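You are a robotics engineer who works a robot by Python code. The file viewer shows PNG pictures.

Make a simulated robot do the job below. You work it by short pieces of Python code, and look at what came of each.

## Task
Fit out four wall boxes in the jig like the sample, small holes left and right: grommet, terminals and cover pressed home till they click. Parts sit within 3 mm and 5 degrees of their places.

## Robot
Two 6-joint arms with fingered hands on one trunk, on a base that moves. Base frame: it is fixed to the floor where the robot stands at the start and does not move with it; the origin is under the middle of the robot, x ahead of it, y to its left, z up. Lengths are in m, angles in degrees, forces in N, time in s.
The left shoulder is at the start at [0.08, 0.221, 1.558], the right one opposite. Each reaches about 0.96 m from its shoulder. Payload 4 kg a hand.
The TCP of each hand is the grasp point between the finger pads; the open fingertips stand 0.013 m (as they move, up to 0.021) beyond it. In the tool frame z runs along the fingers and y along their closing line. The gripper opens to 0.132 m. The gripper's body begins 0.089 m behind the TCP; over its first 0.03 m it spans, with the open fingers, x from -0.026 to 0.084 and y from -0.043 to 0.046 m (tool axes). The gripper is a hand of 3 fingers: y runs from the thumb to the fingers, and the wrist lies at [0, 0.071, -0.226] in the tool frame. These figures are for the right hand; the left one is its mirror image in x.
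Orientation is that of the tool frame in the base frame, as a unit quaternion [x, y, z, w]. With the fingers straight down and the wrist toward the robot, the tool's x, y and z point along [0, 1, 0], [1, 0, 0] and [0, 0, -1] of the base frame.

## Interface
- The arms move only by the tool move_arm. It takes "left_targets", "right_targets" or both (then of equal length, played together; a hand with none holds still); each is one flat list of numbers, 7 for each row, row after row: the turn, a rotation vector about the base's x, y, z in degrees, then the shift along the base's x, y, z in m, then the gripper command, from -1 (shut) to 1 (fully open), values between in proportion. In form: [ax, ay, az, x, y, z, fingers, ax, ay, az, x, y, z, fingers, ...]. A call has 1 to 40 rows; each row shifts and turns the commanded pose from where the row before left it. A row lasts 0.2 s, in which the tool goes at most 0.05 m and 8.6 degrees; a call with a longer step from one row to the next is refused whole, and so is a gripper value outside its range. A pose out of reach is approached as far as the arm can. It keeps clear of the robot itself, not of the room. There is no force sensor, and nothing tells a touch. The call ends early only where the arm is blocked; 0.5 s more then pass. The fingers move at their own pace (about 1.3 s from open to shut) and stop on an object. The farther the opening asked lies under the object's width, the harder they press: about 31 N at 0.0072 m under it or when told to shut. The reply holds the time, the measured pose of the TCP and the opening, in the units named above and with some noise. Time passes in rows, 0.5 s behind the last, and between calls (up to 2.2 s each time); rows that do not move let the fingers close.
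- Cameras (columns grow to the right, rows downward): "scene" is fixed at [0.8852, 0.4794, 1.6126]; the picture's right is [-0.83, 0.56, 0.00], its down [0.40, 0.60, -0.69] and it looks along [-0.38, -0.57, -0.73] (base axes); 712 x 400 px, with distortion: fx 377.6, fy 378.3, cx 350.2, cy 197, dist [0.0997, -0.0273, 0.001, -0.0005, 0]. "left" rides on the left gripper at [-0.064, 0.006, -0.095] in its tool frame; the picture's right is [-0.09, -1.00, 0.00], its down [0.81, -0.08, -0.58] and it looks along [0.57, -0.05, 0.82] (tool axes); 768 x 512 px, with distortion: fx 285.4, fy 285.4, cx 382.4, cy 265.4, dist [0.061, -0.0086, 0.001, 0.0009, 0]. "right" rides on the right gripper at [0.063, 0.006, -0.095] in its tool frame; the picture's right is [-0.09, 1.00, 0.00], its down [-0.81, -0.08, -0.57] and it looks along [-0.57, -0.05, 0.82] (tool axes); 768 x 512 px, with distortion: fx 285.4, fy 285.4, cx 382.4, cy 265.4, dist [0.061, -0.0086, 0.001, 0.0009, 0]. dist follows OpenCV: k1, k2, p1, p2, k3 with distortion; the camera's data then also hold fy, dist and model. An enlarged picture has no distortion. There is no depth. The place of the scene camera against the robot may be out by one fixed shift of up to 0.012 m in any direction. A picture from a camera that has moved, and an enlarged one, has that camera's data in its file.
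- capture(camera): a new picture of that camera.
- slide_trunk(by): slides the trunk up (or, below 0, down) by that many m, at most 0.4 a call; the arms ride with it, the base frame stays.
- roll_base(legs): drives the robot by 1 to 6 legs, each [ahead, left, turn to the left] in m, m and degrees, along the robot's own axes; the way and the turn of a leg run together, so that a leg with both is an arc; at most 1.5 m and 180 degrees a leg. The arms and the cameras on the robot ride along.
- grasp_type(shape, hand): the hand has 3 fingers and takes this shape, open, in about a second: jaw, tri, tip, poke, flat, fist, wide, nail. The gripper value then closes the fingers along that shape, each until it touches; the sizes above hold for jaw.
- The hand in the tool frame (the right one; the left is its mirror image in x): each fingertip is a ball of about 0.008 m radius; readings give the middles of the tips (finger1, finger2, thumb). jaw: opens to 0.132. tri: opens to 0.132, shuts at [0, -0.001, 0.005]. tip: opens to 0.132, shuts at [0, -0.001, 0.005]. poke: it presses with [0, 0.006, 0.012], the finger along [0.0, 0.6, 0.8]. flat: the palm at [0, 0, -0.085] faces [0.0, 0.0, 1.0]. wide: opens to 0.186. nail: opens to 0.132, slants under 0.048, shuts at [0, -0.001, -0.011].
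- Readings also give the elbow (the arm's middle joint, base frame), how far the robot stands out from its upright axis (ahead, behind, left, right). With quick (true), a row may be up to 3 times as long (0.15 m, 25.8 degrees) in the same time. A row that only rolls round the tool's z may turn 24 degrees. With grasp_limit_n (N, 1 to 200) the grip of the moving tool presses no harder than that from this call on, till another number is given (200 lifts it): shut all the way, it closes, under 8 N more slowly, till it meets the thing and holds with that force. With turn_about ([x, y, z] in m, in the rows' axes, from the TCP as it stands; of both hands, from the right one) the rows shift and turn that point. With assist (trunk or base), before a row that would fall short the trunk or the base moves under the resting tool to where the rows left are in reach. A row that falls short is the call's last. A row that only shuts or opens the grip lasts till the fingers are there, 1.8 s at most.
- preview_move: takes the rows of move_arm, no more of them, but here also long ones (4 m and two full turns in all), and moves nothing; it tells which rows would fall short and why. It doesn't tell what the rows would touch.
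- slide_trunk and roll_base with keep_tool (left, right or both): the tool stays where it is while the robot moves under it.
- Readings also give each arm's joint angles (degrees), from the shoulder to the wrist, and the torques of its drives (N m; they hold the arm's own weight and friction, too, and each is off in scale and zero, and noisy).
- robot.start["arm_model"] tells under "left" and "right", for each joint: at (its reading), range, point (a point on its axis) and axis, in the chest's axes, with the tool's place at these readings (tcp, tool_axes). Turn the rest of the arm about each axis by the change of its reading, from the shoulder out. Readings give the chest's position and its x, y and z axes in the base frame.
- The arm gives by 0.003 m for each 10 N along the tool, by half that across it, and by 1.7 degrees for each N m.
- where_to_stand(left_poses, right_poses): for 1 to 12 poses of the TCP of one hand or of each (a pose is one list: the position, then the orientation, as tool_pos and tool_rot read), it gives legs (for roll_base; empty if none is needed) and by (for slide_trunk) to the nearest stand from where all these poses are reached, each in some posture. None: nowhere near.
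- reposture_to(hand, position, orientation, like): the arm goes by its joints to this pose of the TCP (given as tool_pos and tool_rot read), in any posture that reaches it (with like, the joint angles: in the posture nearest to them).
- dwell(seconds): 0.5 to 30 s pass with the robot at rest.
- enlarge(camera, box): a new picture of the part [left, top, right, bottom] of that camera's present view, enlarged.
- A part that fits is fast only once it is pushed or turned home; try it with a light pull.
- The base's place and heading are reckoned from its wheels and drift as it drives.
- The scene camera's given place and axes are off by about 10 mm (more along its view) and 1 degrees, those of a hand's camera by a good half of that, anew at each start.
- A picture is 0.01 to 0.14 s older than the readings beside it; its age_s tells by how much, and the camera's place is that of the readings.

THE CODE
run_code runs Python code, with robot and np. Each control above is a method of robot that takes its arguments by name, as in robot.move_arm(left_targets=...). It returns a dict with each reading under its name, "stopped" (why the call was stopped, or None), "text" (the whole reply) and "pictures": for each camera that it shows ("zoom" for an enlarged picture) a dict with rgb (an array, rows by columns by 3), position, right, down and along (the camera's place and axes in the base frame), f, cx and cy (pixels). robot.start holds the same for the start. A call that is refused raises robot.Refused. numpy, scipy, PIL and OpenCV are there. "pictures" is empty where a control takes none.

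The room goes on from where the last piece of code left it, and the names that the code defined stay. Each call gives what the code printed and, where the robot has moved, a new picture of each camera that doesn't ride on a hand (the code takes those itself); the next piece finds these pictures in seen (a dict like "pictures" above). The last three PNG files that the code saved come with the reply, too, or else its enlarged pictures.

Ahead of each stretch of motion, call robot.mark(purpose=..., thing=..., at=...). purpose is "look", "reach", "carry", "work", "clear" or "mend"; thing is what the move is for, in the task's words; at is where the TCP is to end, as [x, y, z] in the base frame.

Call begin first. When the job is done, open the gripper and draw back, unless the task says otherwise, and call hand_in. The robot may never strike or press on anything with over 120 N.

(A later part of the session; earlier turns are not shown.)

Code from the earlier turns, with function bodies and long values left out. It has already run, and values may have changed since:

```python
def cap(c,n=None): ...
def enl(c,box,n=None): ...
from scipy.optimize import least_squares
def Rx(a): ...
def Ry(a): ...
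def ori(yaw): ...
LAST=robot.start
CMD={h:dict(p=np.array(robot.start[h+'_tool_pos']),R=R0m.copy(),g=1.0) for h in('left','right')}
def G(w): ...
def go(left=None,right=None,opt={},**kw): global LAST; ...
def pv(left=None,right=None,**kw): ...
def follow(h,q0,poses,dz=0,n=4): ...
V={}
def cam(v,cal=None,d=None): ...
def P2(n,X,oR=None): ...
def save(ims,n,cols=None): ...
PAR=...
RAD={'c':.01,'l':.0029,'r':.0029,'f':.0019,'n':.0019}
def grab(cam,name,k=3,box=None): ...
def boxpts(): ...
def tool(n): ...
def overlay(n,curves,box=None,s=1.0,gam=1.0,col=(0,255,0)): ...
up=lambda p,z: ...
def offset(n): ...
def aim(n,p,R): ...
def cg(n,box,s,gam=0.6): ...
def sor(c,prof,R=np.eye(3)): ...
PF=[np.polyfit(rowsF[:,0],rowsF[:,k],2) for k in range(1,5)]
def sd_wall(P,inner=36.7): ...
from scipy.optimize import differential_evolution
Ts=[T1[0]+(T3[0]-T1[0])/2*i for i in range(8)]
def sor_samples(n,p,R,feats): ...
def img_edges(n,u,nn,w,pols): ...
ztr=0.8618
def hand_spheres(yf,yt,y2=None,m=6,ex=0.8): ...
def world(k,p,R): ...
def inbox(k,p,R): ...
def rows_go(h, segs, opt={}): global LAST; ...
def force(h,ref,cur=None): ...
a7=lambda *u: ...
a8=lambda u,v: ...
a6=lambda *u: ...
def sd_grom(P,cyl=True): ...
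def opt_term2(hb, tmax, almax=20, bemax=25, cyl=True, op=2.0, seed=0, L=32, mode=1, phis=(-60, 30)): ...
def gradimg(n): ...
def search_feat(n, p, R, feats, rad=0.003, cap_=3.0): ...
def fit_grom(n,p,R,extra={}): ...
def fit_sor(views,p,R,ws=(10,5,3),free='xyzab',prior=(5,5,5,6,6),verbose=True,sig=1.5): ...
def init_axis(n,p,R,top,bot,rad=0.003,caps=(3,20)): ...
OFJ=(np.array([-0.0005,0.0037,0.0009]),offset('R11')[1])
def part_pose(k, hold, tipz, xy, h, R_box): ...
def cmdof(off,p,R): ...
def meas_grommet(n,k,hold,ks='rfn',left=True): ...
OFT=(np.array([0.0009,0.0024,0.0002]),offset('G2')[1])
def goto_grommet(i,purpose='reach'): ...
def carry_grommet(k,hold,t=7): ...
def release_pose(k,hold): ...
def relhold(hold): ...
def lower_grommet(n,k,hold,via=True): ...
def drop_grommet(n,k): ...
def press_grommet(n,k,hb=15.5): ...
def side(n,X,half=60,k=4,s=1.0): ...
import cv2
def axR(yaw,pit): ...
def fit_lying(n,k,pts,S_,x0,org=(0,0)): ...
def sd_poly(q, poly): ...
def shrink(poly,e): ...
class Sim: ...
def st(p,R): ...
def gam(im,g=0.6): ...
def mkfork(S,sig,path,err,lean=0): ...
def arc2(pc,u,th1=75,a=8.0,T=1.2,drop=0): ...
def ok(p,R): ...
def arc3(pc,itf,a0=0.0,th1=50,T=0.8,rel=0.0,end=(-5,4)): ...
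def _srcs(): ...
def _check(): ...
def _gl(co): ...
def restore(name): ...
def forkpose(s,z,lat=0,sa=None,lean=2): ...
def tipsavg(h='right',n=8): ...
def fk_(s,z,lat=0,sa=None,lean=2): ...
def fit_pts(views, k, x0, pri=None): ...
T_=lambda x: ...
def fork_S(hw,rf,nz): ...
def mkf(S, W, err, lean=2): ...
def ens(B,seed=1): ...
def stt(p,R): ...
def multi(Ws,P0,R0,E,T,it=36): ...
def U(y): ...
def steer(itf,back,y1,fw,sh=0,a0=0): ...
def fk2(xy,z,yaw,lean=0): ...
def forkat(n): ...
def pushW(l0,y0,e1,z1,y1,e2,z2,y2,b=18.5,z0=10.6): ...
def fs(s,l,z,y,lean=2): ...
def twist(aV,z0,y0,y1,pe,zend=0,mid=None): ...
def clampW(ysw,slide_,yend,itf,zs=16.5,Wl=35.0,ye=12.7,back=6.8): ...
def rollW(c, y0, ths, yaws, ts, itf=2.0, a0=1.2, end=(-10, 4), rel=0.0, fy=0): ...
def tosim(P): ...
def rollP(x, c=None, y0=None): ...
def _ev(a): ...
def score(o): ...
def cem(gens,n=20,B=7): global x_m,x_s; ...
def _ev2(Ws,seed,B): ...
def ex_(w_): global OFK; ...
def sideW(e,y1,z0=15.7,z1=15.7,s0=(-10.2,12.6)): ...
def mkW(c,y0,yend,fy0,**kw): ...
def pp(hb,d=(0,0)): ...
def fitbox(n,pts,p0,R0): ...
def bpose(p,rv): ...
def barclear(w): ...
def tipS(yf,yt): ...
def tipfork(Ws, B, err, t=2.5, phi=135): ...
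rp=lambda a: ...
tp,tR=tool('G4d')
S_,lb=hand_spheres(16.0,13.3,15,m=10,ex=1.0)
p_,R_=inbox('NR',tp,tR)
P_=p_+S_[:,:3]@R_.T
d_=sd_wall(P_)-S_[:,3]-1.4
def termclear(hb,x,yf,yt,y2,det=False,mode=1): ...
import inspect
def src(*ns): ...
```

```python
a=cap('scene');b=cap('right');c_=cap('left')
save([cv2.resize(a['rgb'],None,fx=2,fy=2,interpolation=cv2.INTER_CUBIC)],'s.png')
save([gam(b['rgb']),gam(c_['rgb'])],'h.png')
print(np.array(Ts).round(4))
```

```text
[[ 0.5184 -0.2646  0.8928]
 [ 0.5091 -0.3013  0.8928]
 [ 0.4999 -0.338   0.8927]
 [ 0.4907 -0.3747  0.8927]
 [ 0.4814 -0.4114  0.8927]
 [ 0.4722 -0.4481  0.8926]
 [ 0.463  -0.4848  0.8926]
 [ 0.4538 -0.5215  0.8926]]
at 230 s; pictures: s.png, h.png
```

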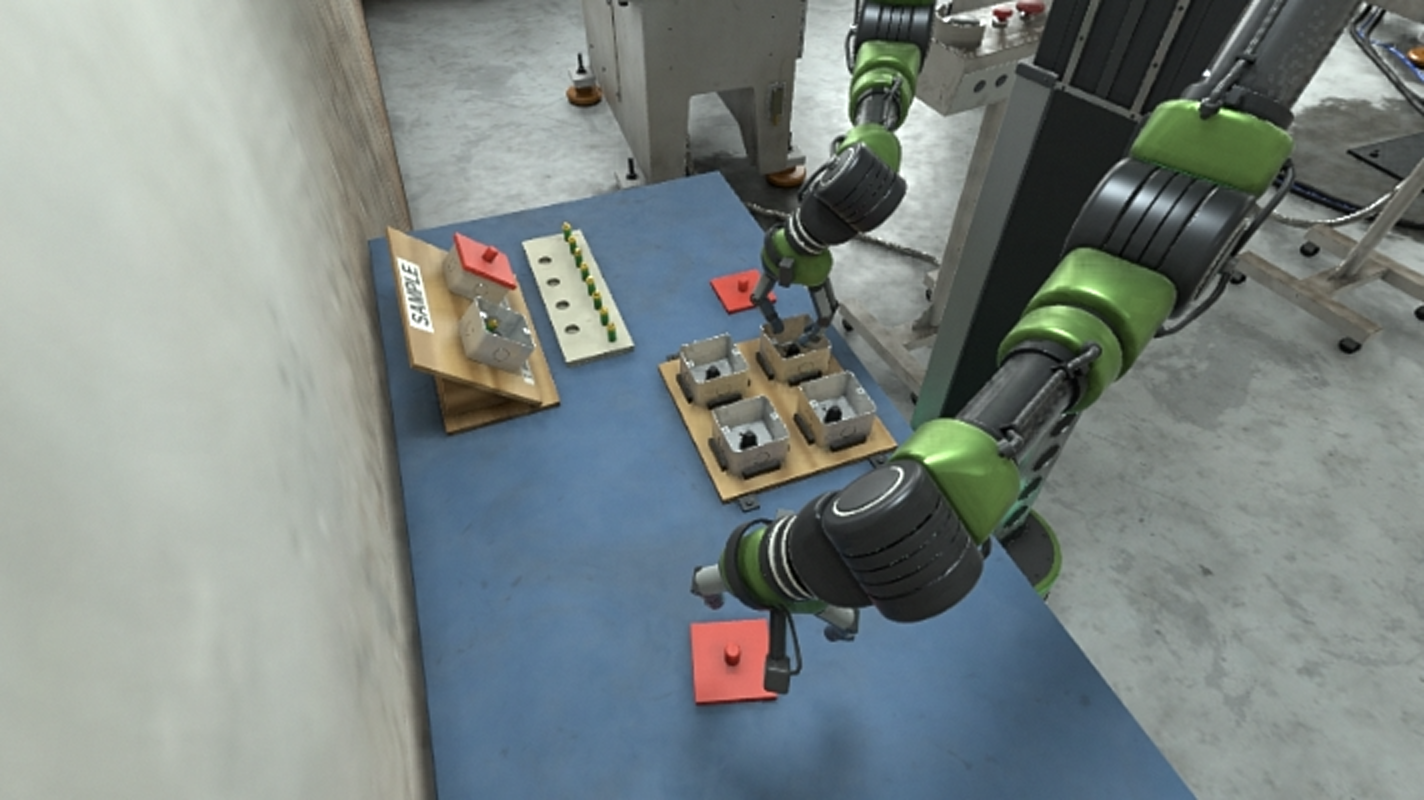

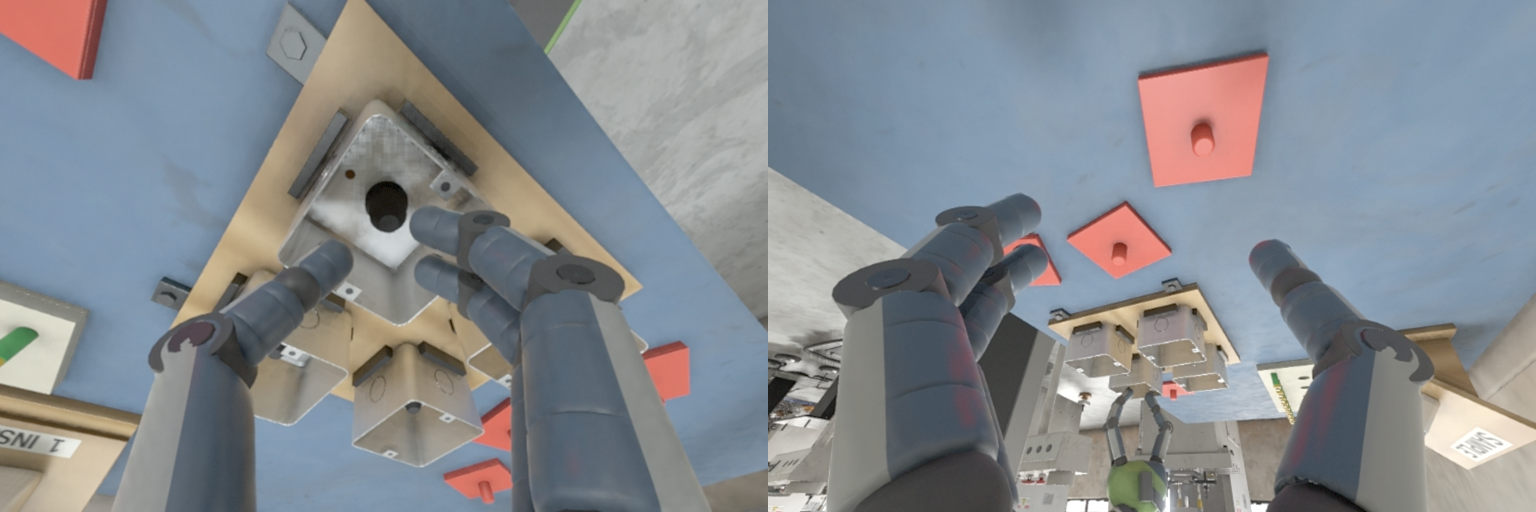

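```python
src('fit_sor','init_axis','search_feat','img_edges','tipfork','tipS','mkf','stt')
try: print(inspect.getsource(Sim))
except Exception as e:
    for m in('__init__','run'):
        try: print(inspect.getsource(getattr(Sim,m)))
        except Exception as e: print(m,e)
e1=enl('scene',[190,105,330,195]);save(gam(e1['rgb'],0.8),'e.png')
```

```text
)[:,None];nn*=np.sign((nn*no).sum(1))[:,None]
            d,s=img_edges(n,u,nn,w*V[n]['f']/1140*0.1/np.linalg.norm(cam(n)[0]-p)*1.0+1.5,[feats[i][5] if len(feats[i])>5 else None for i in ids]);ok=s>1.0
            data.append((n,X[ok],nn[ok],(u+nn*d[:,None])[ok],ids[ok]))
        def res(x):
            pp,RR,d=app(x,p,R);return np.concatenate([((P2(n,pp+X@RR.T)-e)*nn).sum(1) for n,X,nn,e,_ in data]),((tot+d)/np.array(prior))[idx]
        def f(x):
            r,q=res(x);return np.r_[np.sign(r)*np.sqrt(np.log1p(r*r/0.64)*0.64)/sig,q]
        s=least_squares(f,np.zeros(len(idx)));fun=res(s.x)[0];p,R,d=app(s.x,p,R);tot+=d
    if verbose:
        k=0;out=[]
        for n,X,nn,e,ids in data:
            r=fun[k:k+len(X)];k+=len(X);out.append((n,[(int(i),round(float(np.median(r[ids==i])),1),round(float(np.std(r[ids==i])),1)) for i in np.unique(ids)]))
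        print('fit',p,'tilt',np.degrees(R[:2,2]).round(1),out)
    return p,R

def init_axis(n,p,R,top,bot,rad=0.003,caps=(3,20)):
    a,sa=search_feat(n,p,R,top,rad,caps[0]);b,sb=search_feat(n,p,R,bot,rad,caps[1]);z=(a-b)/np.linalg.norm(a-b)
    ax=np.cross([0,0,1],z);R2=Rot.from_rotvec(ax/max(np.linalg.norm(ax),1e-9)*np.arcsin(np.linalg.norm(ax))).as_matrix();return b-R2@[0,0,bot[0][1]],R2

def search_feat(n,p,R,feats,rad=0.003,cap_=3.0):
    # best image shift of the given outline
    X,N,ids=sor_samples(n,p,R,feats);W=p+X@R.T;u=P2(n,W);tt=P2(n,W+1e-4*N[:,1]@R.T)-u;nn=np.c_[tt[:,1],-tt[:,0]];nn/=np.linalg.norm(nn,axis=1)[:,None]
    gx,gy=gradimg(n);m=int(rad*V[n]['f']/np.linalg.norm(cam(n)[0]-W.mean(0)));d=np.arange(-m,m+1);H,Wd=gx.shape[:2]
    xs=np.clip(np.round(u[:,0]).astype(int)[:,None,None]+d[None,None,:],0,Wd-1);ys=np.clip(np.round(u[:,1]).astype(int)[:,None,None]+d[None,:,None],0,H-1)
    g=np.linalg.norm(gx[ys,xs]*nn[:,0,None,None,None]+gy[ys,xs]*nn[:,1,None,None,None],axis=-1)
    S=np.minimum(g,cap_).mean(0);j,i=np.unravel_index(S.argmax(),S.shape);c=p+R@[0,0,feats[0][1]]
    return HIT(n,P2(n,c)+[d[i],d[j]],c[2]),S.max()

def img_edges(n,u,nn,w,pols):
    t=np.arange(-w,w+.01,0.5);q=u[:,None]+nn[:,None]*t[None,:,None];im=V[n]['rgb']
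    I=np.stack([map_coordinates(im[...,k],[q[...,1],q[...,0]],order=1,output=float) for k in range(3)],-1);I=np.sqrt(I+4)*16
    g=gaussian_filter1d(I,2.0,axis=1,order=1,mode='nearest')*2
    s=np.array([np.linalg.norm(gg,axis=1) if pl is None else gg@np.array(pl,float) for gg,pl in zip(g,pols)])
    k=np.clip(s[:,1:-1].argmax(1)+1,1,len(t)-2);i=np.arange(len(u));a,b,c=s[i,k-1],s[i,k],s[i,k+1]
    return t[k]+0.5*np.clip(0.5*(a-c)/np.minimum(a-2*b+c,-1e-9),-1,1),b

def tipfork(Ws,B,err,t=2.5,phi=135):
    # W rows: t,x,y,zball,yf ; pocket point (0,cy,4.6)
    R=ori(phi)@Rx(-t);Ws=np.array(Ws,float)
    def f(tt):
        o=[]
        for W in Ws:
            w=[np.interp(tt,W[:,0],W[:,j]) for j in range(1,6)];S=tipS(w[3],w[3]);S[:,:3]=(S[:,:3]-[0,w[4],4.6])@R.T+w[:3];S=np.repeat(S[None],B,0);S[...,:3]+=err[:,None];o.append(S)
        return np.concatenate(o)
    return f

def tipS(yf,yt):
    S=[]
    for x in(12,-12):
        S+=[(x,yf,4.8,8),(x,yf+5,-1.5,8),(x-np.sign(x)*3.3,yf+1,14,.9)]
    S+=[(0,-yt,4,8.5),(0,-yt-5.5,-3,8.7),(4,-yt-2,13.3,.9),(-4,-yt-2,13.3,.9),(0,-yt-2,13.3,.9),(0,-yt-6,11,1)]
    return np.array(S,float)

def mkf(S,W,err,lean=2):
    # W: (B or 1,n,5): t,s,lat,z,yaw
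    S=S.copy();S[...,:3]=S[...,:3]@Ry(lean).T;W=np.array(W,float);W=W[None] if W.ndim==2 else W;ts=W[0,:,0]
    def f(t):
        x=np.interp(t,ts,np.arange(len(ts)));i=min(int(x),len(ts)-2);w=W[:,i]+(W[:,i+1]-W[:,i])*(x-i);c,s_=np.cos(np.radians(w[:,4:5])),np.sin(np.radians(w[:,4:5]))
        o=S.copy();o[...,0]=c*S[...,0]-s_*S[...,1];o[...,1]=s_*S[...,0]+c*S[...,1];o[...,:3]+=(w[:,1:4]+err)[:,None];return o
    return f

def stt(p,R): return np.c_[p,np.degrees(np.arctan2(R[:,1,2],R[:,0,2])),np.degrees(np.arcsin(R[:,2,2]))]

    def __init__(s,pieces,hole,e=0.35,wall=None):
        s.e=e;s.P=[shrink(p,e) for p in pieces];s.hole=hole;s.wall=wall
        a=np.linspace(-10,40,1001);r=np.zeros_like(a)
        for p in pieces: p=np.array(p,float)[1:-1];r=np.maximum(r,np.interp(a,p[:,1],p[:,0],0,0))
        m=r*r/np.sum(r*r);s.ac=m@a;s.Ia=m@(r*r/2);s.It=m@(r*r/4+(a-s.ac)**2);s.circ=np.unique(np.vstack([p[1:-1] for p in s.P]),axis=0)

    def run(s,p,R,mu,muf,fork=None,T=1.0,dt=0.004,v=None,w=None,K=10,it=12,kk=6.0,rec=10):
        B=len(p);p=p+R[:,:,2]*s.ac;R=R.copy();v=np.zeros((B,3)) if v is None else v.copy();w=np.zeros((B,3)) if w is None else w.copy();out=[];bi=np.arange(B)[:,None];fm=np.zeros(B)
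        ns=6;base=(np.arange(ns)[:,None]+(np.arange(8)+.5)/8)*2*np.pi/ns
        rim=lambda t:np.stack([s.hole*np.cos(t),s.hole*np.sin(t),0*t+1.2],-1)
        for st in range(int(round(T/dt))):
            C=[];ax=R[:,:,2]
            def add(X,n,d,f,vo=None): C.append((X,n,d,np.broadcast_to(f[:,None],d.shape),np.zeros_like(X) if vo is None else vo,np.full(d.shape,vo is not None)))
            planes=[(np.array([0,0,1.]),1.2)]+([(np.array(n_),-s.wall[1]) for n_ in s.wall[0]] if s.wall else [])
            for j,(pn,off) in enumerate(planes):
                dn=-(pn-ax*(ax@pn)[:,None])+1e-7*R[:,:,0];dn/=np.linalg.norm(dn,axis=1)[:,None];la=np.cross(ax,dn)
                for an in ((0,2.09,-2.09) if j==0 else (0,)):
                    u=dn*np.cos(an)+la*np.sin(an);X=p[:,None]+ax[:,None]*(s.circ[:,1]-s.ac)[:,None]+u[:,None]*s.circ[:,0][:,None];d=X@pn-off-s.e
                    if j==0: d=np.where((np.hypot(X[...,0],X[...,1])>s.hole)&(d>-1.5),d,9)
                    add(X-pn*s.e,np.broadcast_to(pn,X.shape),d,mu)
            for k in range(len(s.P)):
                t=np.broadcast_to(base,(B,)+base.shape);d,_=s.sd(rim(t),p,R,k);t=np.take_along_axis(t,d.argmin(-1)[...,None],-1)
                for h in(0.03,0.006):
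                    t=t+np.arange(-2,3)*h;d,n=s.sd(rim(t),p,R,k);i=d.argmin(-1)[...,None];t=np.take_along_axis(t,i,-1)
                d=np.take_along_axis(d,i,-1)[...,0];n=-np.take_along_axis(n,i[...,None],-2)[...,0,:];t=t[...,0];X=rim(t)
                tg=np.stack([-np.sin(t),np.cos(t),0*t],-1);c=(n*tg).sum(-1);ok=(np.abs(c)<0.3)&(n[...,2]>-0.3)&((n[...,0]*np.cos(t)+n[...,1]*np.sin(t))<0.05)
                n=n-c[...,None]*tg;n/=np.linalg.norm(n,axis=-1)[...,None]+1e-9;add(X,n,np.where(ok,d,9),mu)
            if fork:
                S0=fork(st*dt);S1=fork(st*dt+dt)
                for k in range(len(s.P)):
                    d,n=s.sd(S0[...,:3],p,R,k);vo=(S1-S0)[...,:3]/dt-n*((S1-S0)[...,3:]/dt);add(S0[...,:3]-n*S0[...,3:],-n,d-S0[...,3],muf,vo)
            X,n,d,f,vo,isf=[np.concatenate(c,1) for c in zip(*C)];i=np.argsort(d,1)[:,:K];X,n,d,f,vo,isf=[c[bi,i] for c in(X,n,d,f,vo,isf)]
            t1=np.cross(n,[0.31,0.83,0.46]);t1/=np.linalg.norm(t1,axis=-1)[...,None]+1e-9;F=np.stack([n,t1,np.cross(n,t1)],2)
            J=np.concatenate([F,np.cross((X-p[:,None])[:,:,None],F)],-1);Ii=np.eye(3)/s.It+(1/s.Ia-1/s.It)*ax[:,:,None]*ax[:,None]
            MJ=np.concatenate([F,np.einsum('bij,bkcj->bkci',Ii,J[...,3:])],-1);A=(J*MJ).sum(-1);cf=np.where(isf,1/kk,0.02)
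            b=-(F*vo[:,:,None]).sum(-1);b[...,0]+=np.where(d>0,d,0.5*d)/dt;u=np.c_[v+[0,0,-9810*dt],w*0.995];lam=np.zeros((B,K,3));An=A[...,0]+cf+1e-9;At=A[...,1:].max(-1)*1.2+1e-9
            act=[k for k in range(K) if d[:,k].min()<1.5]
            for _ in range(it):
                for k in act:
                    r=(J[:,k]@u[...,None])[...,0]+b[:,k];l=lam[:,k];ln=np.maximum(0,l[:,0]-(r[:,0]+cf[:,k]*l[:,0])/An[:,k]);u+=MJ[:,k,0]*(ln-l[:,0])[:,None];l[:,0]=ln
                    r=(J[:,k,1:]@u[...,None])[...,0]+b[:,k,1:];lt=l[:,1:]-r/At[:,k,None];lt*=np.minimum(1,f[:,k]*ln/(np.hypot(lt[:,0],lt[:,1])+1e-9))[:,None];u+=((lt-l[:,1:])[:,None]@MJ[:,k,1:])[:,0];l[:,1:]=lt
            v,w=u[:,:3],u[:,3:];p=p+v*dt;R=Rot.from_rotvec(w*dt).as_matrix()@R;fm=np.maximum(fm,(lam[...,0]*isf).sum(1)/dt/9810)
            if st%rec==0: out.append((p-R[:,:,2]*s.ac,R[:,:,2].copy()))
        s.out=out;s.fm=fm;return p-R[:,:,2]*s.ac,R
at 230 s; pictures: e.png
```

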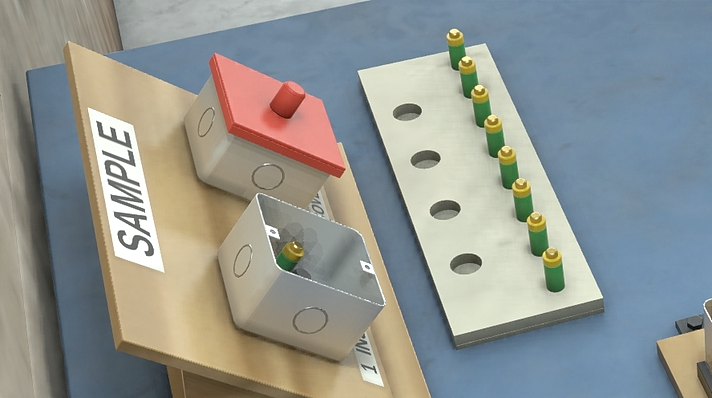

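```python
for hb_ in(38,36,34,32):
    r=differential_evolution(lambda x:-termclear(hb_,x,11.2,11.9,10.0,mode=-1),[(170,215),(-15,15),(-15,15)],seed=0,popsize=10,maxiter=40,polish=False)
    print(hb_,round(-r.fun,1),r.x.round(0),termclear(hb_,r.x,11.2,11.9,10.0,True,-1))
for x in[(193,-5,7),(195,-4,6),(197,-3,5),(195,0,0)]:
    print(x,[round(termclear(h_,x,11.2,11.9,10.0,mode=-1),1) for h_ in(44,42,40,38,36,34)],termclear(36,x,11.2,11.9,10.0,True,-1))
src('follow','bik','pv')
print(OFT,OFJ,ztr)
```

```text
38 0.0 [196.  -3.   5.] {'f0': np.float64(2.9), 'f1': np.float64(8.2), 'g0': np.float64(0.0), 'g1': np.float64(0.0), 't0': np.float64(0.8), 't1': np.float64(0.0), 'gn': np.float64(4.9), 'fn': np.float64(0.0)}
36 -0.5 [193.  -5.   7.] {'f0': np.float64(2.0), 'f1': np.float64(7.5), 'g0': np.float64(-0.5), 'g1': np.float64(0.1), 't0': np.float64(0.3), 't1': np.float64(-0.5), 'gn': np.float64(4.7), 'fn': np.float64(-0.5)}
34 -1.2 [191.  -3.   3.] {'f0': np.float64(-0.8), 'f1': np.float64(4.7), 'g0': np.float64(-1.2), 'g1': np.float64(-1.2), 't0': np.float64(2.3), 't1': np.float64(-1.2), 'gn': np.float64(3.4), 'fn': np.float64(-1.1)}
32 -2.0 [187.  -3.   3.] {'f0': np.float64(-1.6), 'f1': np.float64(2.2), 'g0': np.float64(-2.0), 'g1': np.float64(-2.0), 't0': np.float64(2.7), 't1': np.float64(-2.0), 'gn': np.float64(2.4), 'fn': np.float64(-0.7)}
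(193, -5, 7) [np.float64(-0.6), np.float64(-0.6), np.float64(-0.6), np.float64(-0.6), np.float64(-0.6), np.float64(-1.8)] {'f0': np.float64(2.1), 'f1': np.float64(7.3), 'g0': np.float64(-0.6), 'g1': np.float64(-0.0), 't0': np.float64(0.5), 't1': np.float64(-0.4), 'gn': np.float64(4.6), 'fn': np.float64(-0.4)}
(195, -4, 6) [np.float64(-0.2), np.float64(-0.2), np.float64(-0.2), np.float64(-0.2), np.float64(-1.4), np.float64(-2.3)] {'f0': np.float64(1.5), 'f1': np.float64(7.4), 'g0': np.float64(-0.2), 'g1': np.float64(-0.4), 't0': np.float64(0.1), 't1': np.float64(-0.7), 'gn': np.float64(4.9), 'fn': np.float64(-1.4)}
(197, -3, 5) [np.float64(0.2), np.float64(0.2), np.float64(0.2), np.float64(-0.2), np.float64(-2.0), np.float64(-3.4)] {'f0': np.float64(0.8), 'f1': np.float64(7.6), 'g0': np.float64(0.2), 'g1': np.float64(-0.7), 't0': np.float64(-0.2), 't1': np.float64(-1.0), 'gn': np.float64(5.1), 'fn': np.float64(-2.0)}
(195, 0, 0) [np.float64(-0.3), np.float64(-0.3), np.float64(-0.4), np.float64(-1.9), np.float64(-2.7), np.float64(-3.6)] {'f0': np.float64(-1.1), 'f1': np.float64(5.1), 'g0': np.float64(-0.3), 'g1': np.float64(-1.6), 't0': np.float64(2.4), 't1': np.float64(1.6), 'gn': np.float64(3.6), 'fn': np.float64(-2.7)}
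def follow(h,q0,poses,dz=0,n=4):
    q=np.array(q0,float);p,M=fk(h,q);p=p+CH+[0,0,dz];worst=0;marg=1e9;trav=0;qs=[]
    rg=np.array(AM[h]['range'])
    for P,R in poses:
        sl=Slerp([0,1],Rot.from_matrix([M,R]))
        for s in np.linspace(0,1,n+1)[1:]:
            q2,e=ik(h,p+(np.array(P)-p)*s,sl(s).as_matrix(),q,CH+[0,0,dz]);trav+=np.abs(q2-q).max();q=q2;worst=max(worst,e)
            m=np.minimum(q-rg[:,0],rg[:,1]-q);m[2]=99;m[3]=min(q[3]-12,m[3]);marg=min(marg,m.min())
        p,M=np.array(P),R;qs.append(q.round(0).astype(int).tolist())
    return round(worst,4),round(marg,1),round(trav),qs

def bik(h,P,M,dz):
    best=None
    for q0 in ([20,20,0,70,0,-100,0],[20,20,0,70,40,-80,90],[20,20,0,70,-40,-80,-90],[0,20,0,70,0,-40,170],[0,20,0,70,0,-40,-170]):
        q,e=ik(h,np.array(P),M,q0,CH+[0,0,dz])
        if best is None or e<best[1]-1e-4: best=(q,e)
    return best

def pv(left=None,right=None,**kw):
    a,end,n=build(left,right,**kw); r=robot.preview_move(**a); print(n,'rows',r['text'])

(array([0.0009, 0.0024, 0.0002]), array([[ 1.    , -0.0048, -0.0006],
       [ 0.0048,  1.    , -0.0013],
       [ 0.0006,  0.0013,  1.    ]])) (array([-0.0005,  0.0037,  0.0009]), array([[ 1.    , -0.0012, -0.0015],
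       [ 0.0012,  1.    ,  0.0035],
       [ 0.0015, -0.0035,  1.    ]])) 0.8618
at 230 s; pictures: none, as the robot has not moved
```

```python
def tR_(yaw,mode,al=-4.5,be=6.0): return ori(yaw)@Rx(al)@Ry(-be*mode)
def TC(mode): return np.array([6.2*mode,-0.2,4.5])/1000
def tgrip(i,yaw,mode,hg=28.5):
    R=tR_(yaw,mode);return np.array(Ts[i])+[0,0,(hg-31)/1000]-R@TC(mode),R
q0=LAST['right_joint angles']
for i in(0,3,7):
    for mode in(-1,1):
        print(i,mode,[(y,)+follow('right',q0,[(up(tgrip(i,y,mode)[0],0.96),tR_(y,mode)),tgrip(i,y,mode)])[:2] for y in(120,135,150,165,180)])
for k_ in('FL','FR','NL','NR'):
    for mode,yw in((-1,194),(1,166)):
        Rb=tR_(yw,mode);p,R=world(k_,np.array([0,-25*mode,36])-Rb@TC(mode)*1000,Rb);print(k_,mode,follow('right',q0,[(p+[0,0,.05],R),(p,R)]))
```

```text
0 -1 [(120, np.float64(0.0), np.float64(23.0)), (135, np.float64(0.0), np.float64(25.3)), (150, np.float64(0.0), np.float64(22.4)), (165, np.float64(0.0), np.float64(5.2)), (180, np.float64(0.0312), np.float64(0.0))]
0 1 [(120, np.float64(0.0), np.float64(25.4)), (135, np.float64(0.0), np.float64(27.8)), (150, np.float64(0.0), np.float64(21.6)), (165, np.float64(0.0), np.float64(2.4)), (180, np.float64(0.0391), np.float64(0.0))]
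3 -1 [(120, np.float64(0.0), np.float64(25.8)), (135, np.float64(0.0), np.float64(22.5)), (150, np.float64(0.0), np.float64(5.3)), (165, np.float64(0.0308), np.float64(0.0)), (180, np.float64(0.0728), np.float64(0.0))]
3 1 [(120, np.float64(0.0), np.float64(28.3)), (135, np.float64(0.0), np.float64(21.7)), (150, np.float64(0.0), np.float64(2.6)), (165, np.float64(0.0387), np.float64(0.0)), (180, np.float64(0.083), np.float64(0.0))]
7 -1 [(120, np.float64(0.0), np.float64(18.9)), (135, np.float64(0.0), np.float64(1.2)), (150, np.float64(0.0414), np.float64(0.0)), (165, np.float64(0.0841), np.float64(0.0)), (180, np.float64(0.1243), np.float64(0.0))]
7 1 [(120, np.float64(0.0), np.float64(17.7)), (135, np.float64(0.0041), np.float64(0.0)), (150, np.float64(0.0492), np.float64(0.0)), (165, np.float64(0.0945), np.float64(0.0)), (180, np.float64(0.1387), np.float64(0.0))]
FL -1 (np.float64(0.0), np.float64(24.7), 68, [[-38, 10, 0, 84, -27, -69, -140], [-38, 11, 0, 74, -29, -62, -136]])
FL 1 (np.float64(0.0), np.float64(23.7), 41, [[-33, 3, 0, 92, -29, -74, -114], [-33, 4, 0, 83, -31, -67, -109]])
FR -1 (np.float64(0.0), np.float64(18.8), 80, [[-26, -4, 0, 100, -21, -67, -153], [-26, -3, 0, 91, -22, -59, -150]])
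FR 1 (np.float64(0.0), np.float64(26.2), 55, [[-18, -9, 0, 105, -23, -68, -128], [-18, -9, 0, 96, -24, -61, -125]])
NL -1 (np.float64(0.0), np.float64(22.1), 55, [[-52, 0, 0, 96, -31, -78, -128], [-52, 1, 0, 87, -33, -71, -123]])
NL 1 (np.float64(0.0), np.float64(21.2), 27, [[-48, -8, 0, 104, -33, -83, -101], [-48, -7, 0, 95, -34, -76, -96]])
NR -1 (np.float64(0.0), np.float64(24.4), 64, [[-42, -16, 0, 111, -28, -73, -137], [-42, -15, 0, 102, -30, -65, -133]])
NR 1 (np.float64(0.0), np.float64(23.7), 38, [[-34, -23, 0, 117, -30, -73, -112], [-34, -22, 0, 108, -31, -66, -107]])
at 230 s; pictures: none, as the robot has not moved
```

```python
TP=[(0,0.006),(0.022,0.006),(0.0275,0.006),(0.0275,0.0035),(0.031,0.0035)]
OFT=(np.array([-0.0003,0.0045,0.001]),OFT[1])
p,R=cmdof(OFT,*tgrip(0,145,-1));c=CMD['right']
W=[(up(c['p'],0.94),None,None,0.02),(up(c['p']+0.2*(p-c['p']),0.955),None,G(0.020)),(up(p+0.1*(c['p']-p),0.95),R,None),(p+[0,0,0.03],None,None,0.025),(p+[0,0,0.005],None,None,0.012)]
robot.mark(purpose='reach',thing='terminal',at=p.tolist());pv(None,W);go(None,W)
cap('right');grab('right','T1',4,[290,170,480,296]);tb=np.array(Ts[0])-[0,0,0.031]
save([overlay('T1',sor(tb,TP),box=np.array([150,0,900,760]),s=1.2,gam=.6),cg('T1',[150,0,900,760],1.2)],'a.png');print(V['T1']['rgb'].shape)
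```

```text
13 rows every row is in reach
right fingertips at the last pose, as now bent (base frame): [[0.491, -0.267, 0.898], [0.505, -0.248, 0.896], [0.531, -0.281, 0.895]]
right t 232.5 pos [ 0.5147 -0.2697  0.9028] err mm [-0.9  4.1  3.4] rot err [ 0.1   0.18 -0.19] open 0.0196 q [-0.1, 3.8, 0.0, 83.6, -27.0, -62.5, -139.4] chest z 1.5579
(533, 800, 3)
at 233 s; pictures: scene, a.png
```

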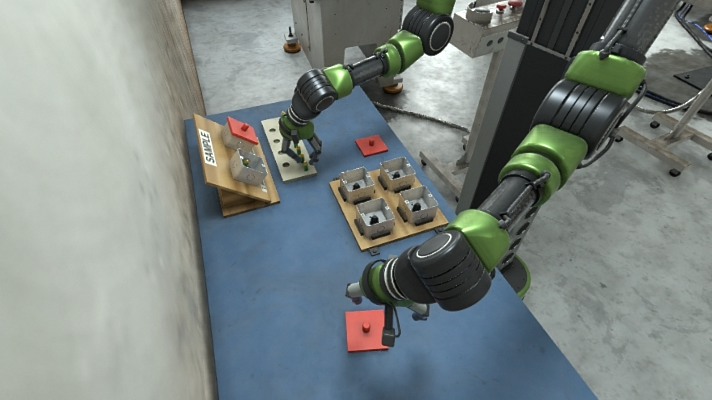

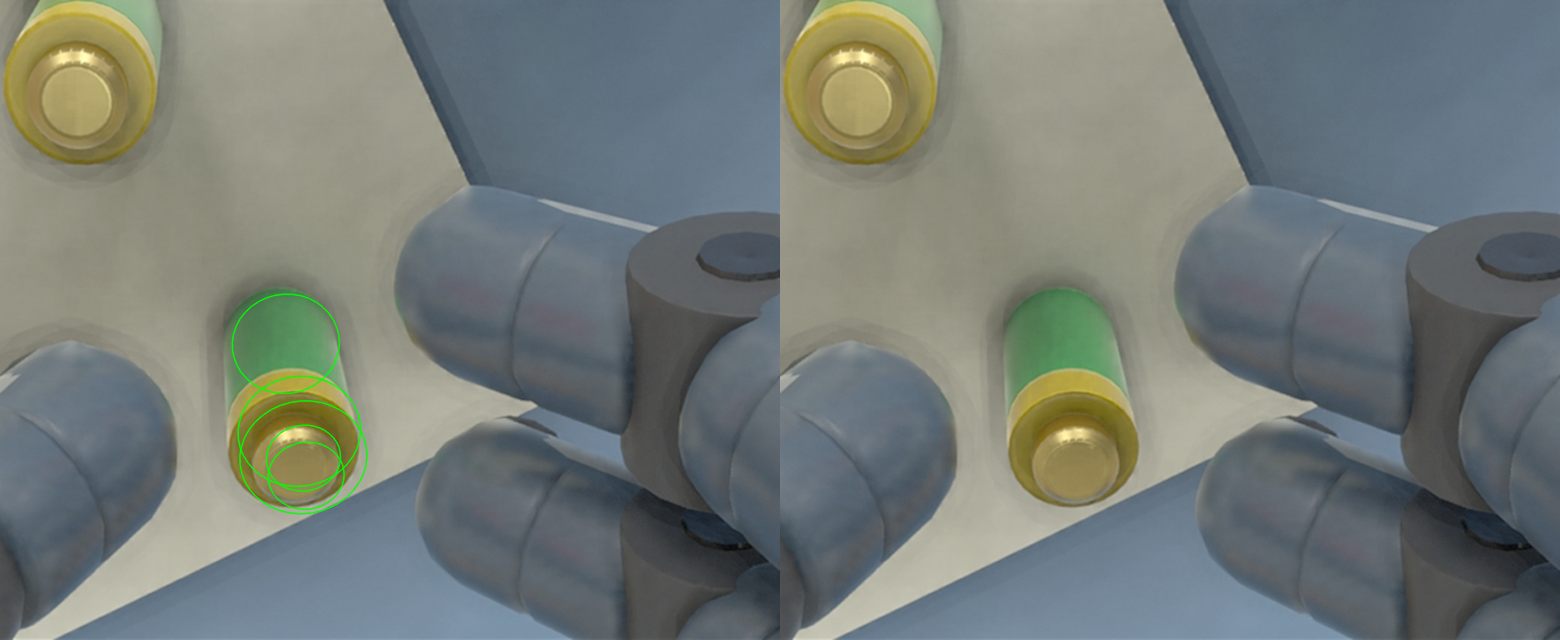

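```python
cap('right');grab('right','T1w',4,[200,10,590,270]);grab('right','T1z',4,[340,215,420,285]);grab('right','T2z',4,[270,125,380,215]);grab('right','T3z',4,[200,0,340,110])
save([cg('T1w',[0,0,999,999],1.2,.7),cg('T1z',[0,0,999,999],1.2,.7),cg('T2z',[0,0,999,999],1.2,.7),cg('T3z',[0,0,999,999],1.2,.7)],'a.png',2)
print([V[n]['rgb'].shape for n in('T1w','T1z','T2z','T3z')],offset('T1')[0]*1000,offset('T1w')[0]*1000)
```

```text
[(1035, 1583, 3), (311, 467, 3), (386, 579, 3), (433, 650, 3)] [0.1136 2.8903 2.3096] [0.1136 2.8903 2.3096]
at 233 s; pictures: none, as the robot has not moved
```

View a.png

```text
The path a.png is not an absolute path, it should start with `/`. Maybe you meant /a.png?
```

```python
save([cg('T1w',[0,0,9999,9999],1.0,.7)],'a.png');save([cg('T1z',[0,0,999,999],1.4,.7),cg('T2z',[0,0,999,999],1.1,.7),cg('T3z',[0,0,999,999],1.0,.7)],'b.png')
import os;print(os.getcwd())
```

```text
/workdir/runs/start0
at 233 s; pictures: a.png, b.png
```

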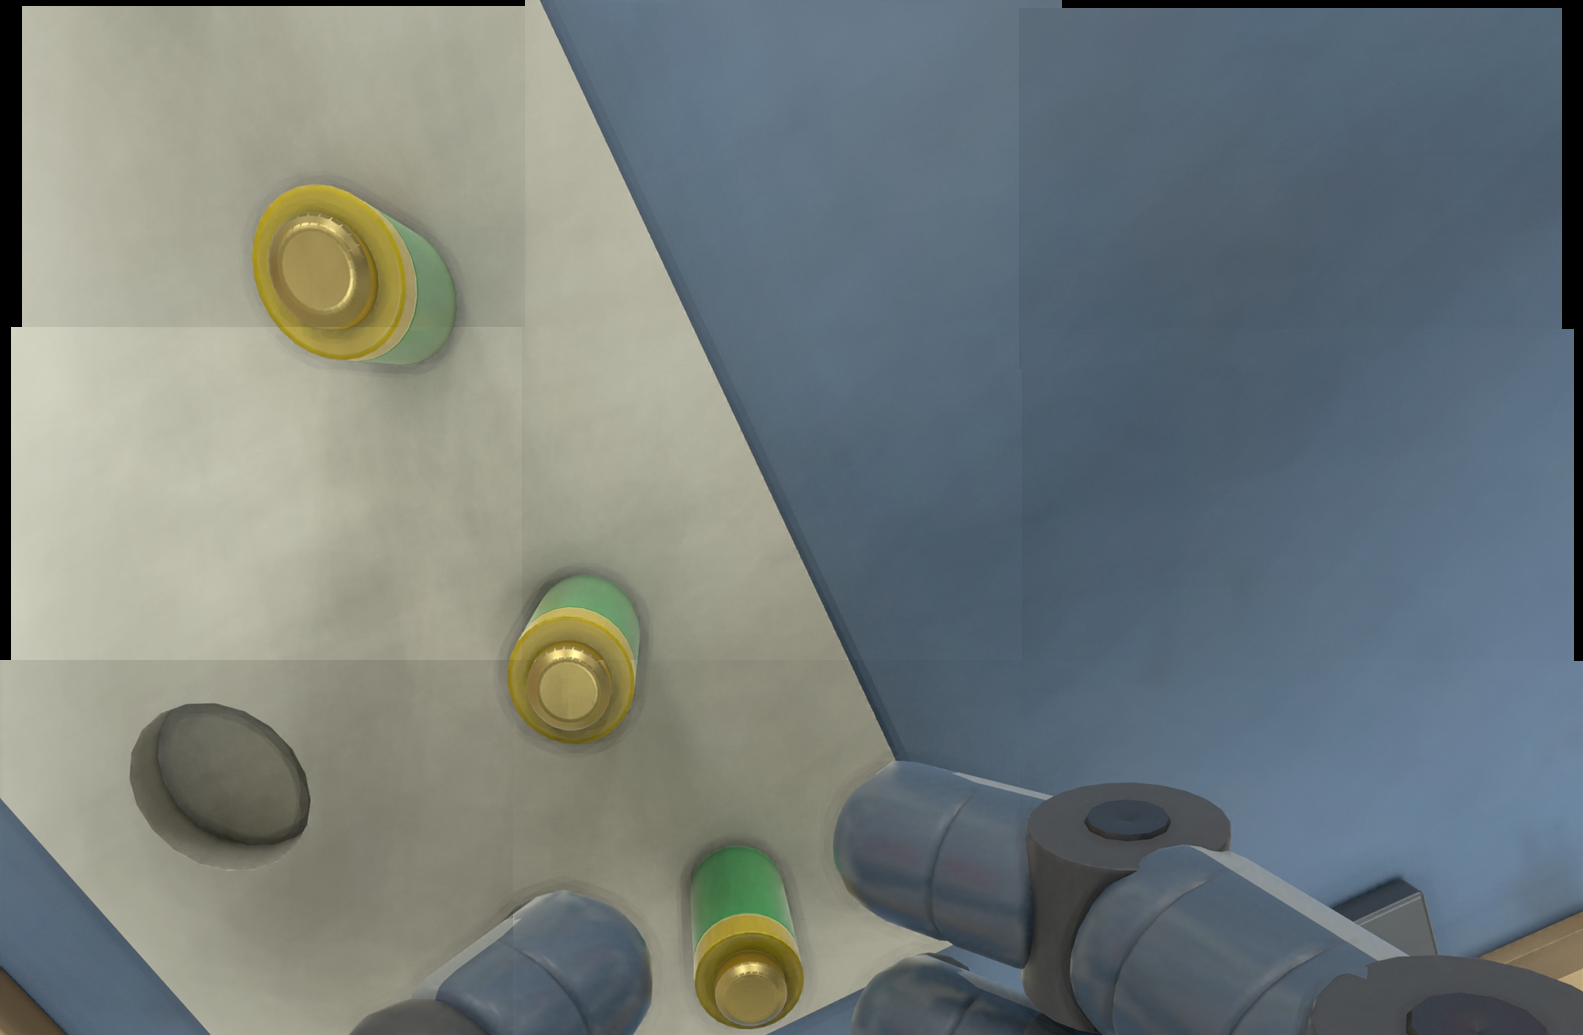

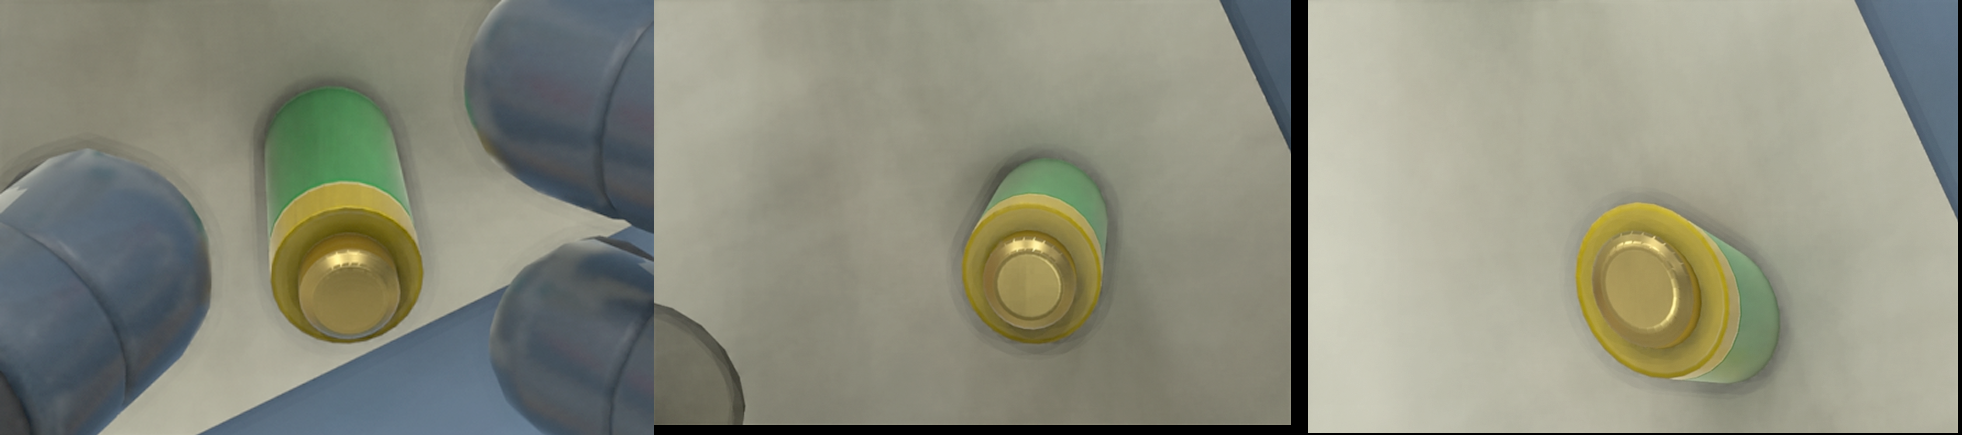

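```python
def edge_obs(n,p,R,feats,w):
    X,N,ids=sor_samples(n,p,R,feats);W=p+X@R.T;u=P2(n,W);tt=P2(n,W+1e-4*N[:,1]@R.T)-u;no=P2(n,W+1e-4*N[:,0]@R.T)-u
    nn=np.c_[tt[:,1],-tt[:,0]];nn/=np.linalg.norm(nn,axis=1)[:,None];nn*=np.sign((nn*no).sum(1))[:,None]
    d,s=img_edges(n,u,nn,w,[feats[i][5] if len(feats[i])>5 else None for i in ids]);return u+nn*d[:,None],nn,s,ids
GY=[0.7,-0.7,0]   # green -> other
def tfe(x,i):
    r0,z1,r1,z2,r2=x/1000
    return [('arc',0,r0,-70,70,[.5,-.7,.5]),('arc',z1,r1,-60,60,[-.8,.3,.3]),('arc',z2,r2,110,250,[-.2,-.2,.9]),('arc',z2,r2,-50,50,[.5,.5,.7])]
x=np.array([6.2,22,6.2,27.5,6.2]);n='T1w';Q=[np.array(Ts[i])-[0,0,0.031] for i in range(3)];I3=np.eye(3)
Q=[search_feat(n,q,I3,[('arc',0.0275,0.0062,-180,180)],0.003,8)[0]-[0,0,0.0275] for q in Q]
for w in(9,6,4,3):
    E=[edge_obs(n,Q[i],I3,tfe(x,i),w) for i in range(3)]
    def f(v):
        r=[]
        for i in range(3):
            q=Q[i]+np.r_[v[5+2*i:7+2*i],0]/1000;X,N,ids=sor_samples(n,q,I3,tfe(v[:5],i));r.append(((P2(n,q+X)-E[i][0])*E[i][1]).sum(1))
        return np.concatenate(r)
    s=least_squares(f,np.r_[x,np.zeros(6)],loss='cauchy',f_scale=0.7);x=s.x[:5];Q=[Q[i]+np.r_[s.x[5+2*i:7+2*i],0]/1000 for i in range(3)];print(x.round(2),np.median(abs(s.fun)).round(2))
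print([(q*1000).round(1) for q in Q],np.linalg.norm(np.diff(Q,axis=0),axis=1)*1000)
prof=[(0,x[0]/1000),(x[1]/1000,x[2]/1000),(x[3]/1000,x[4]/1000),(x[3]/1000,0.0038),(0.031,0.003)]
save([overlay(nn_,sor(Q[i],prof),s=2.2,gam=.7) for i,nn_ in enumerate(('T1z','T2z','T3z'))],'a.png')
```

```text
[ 6.33 21.31  6.19 26.4   6.19] 0.15
[ 6.33 21.33  6.19 26.42  6.19] 0.14
[ 6.33 21.32  6.19 26.41  6.19] 0.14
[ 6.33 21.32  6.19 26.41  6.19] 0.14
[array([ 518.8, -265.3,  861.8]), array([ 509.5, -302.4,  861.8]), array([ 500.2, -339.5,  861.7])] [38.2298 38.2262]
at 233 s; pictures: a.png
```

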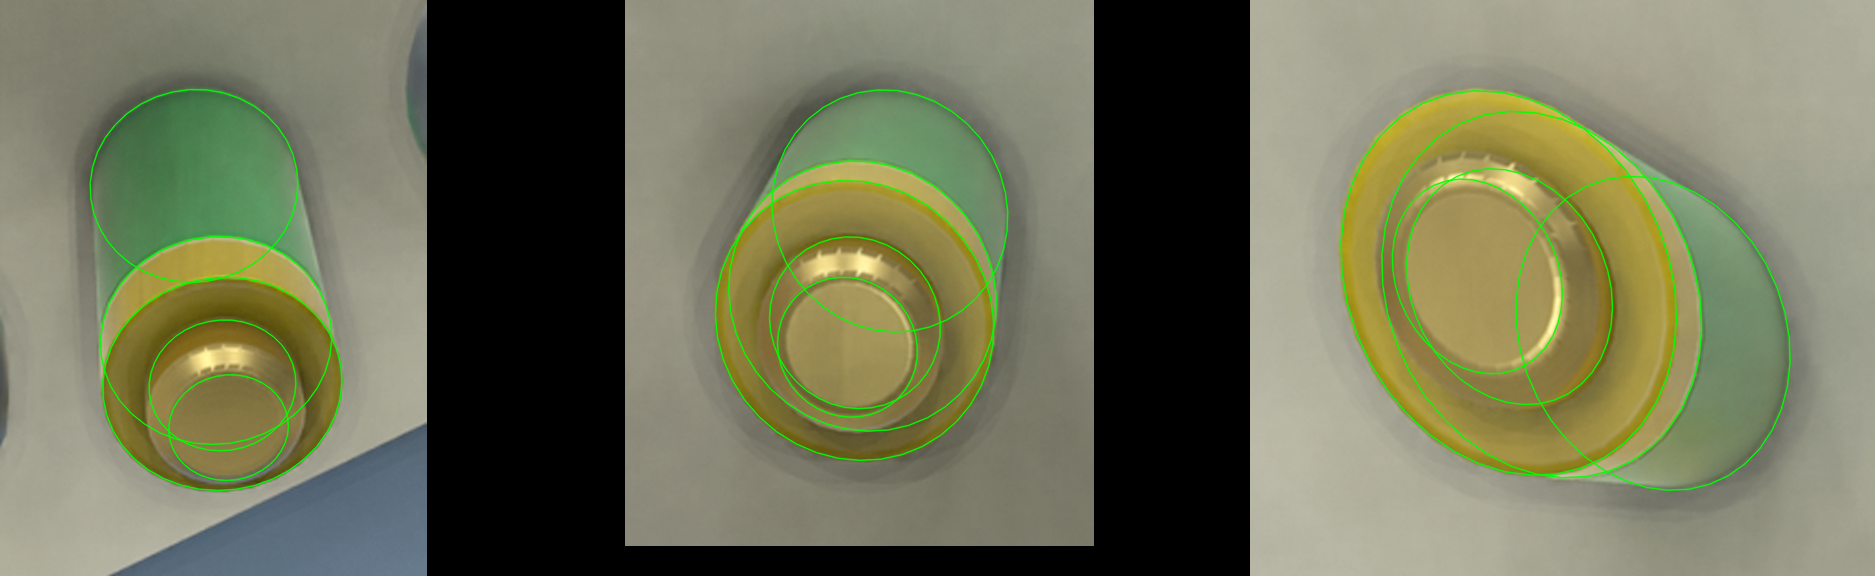

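```python
TP=[(0,0.0062),(0.0212,0.00615),(0.0262,0.00615),(0.0262,0.004),(0.0301,0.0029)]
TF=[('arc',0,0.00628,-70,70,[.5,-.7,.5]),('arc',0.0212,0.00615,-60,60,[-.8,.3,.3]),('arc',0.02625,0.00615,110,250,[-.2,-.2,.9]),('arc',0.02625,0.00615,-50,50,[.5,.5,.7])]
o=cam('T1w')[0];t0=o+(Q[0]-o)*38/38.23;print(t0)
Rg=tR_(145,-1);pt=t0+[0,0,0.0313]-Rg@TC(-1);p,R=aim('T1w',pt,Rg);print((p-CMD['right']['p'])*1000)
robot.mark(purpose='reach',thing='terminal',at=p.tolist())
rows_go('right',[(p,R,G(0.014),2)])
def tmeas(n,t0,R0=np.eye(3),free='xyz',prior=(2,2,1,3,3),box=[330,200,440,290]):
    cap('right');grab('right',n,3,box);tp,tR=tool(n)
    t,_=search_feat(n,t0,R0,[('arc',0.02625,0.00615,-180,180)],0.003,8);t=t-R0@[0,0,0.02625]
    t,Rt=fit_sor({n:TF},t,R0,ws=(5,3,2),free=free,prior=prior);return t,Rt,tp,tR
t,Rt,tp,tR=tmeas('T1a',t0);print('head in tool',(tR.T@(t+[0,0,0.0313]-tp)*1000).round(1),offset('T1a')[0]*1000)
save(overlay('T1a',sor(t,TP,Rt),box=np.array([0,0,999,999]),s=1.8,gam=.7),'a.png')
```

```text
[ 0.5186 -0.2656  0.8626]
[-0.2145  0.5361 -2.6586]
right t 233.5 pos [ 0.5144 -0.2687  0.8993] err mm [-0.9  4.6  2.6] rot err [ 0.14  0.39 -0.25] open 0.0137 q [-0.2, 3.8, 0.0, 83.0, -27.0, -61.8, -139.6] chest z 1.5579
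   tips [[0.0123, 0.0131, 0.0052], [-0.0117, 0.013, 0.0042], [0.0003, -0.0138, 0.003]] tq [0.76, 10.32, 0.51, 7.15, -0.38, 0.3, 0.03]
fit [ 0.517  -0.264   0.8622] tilt [0. 0.] [('T1a', [(0, -0.1, 0.6), (1, -0.0, 0.3), (2, 0.1, 0.3), (3, 0.1, 0.5)])]
head in tool [-6.3  0.5  3.6] [-1.0441  3.9879  0.8924]
at 234 s; pictures: scene, a.png
```

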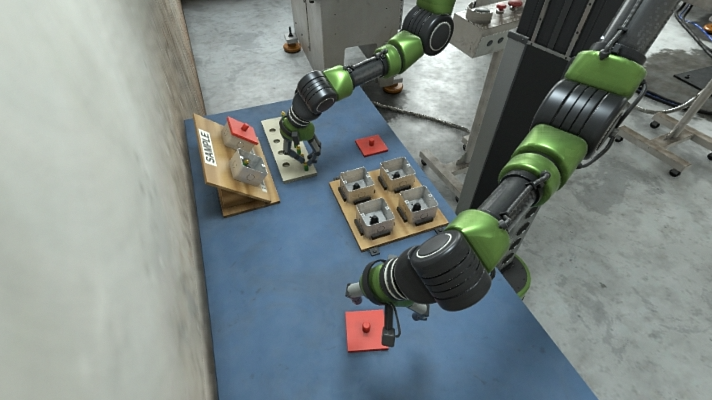

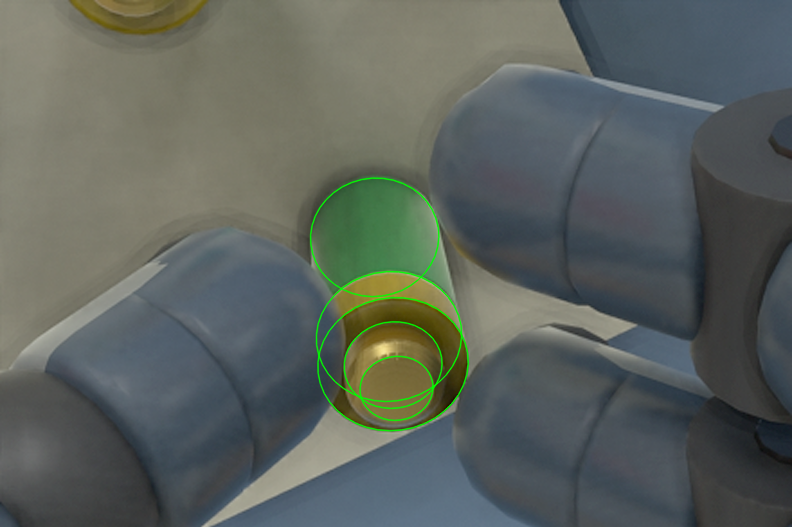

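```python
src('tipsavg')
c=CMD['right'];d=tR@(np.array([-6.3,0.5,3.6])/1000-TC(-1))+[0,0,0.0002]
rows_go('right',[(c['p']+d,None,G(0.0004),1),(None,None,None,1)],opt={'grasp_limit_n':2.5})
print(tipsavg())
t,Rt,tp,tR=tmeas('T1b',t,free='xyzab',prior=(1,1,1,3,3));print('head in tool',(tR.T@(t+Rt@[0,0,0.0313]-tp)*1000).round(1),offset('T1b')[0]*1000)
save([overlay('T1b',sor(t,TP,Rt),box=np.array([0,0,999,999]),s=1.6,gam=.7),cg('T1b',[0,0,999,999],1.6,.7)],'a.png')
```

```text
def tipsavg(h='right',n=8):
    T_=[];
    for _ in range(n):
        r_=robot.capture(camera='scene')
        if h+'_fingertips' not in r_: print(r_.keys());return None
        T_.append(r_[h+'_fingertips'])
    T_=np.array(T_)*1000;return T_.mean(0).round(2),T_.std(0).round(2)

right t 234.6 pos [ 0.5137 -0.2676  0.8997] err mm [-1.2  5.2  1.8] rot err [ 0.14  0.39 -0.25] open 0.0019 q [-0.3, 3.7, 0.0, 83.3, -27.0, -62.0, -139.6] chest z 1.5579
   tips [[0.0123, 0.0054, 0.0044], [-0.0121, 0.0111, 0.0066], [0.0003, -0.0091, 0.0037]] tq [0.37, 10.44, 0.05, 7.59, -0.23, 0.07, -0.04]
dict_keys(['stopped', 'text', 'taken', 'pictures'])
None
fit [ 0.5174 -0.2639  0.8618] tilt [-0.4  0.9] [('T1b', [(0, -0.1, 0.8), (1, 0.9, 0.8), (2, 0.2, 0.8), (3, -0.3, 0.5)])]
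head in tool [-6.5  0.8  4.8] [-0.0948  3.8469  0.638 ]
at 235 s; pictures: scene, a.png
```

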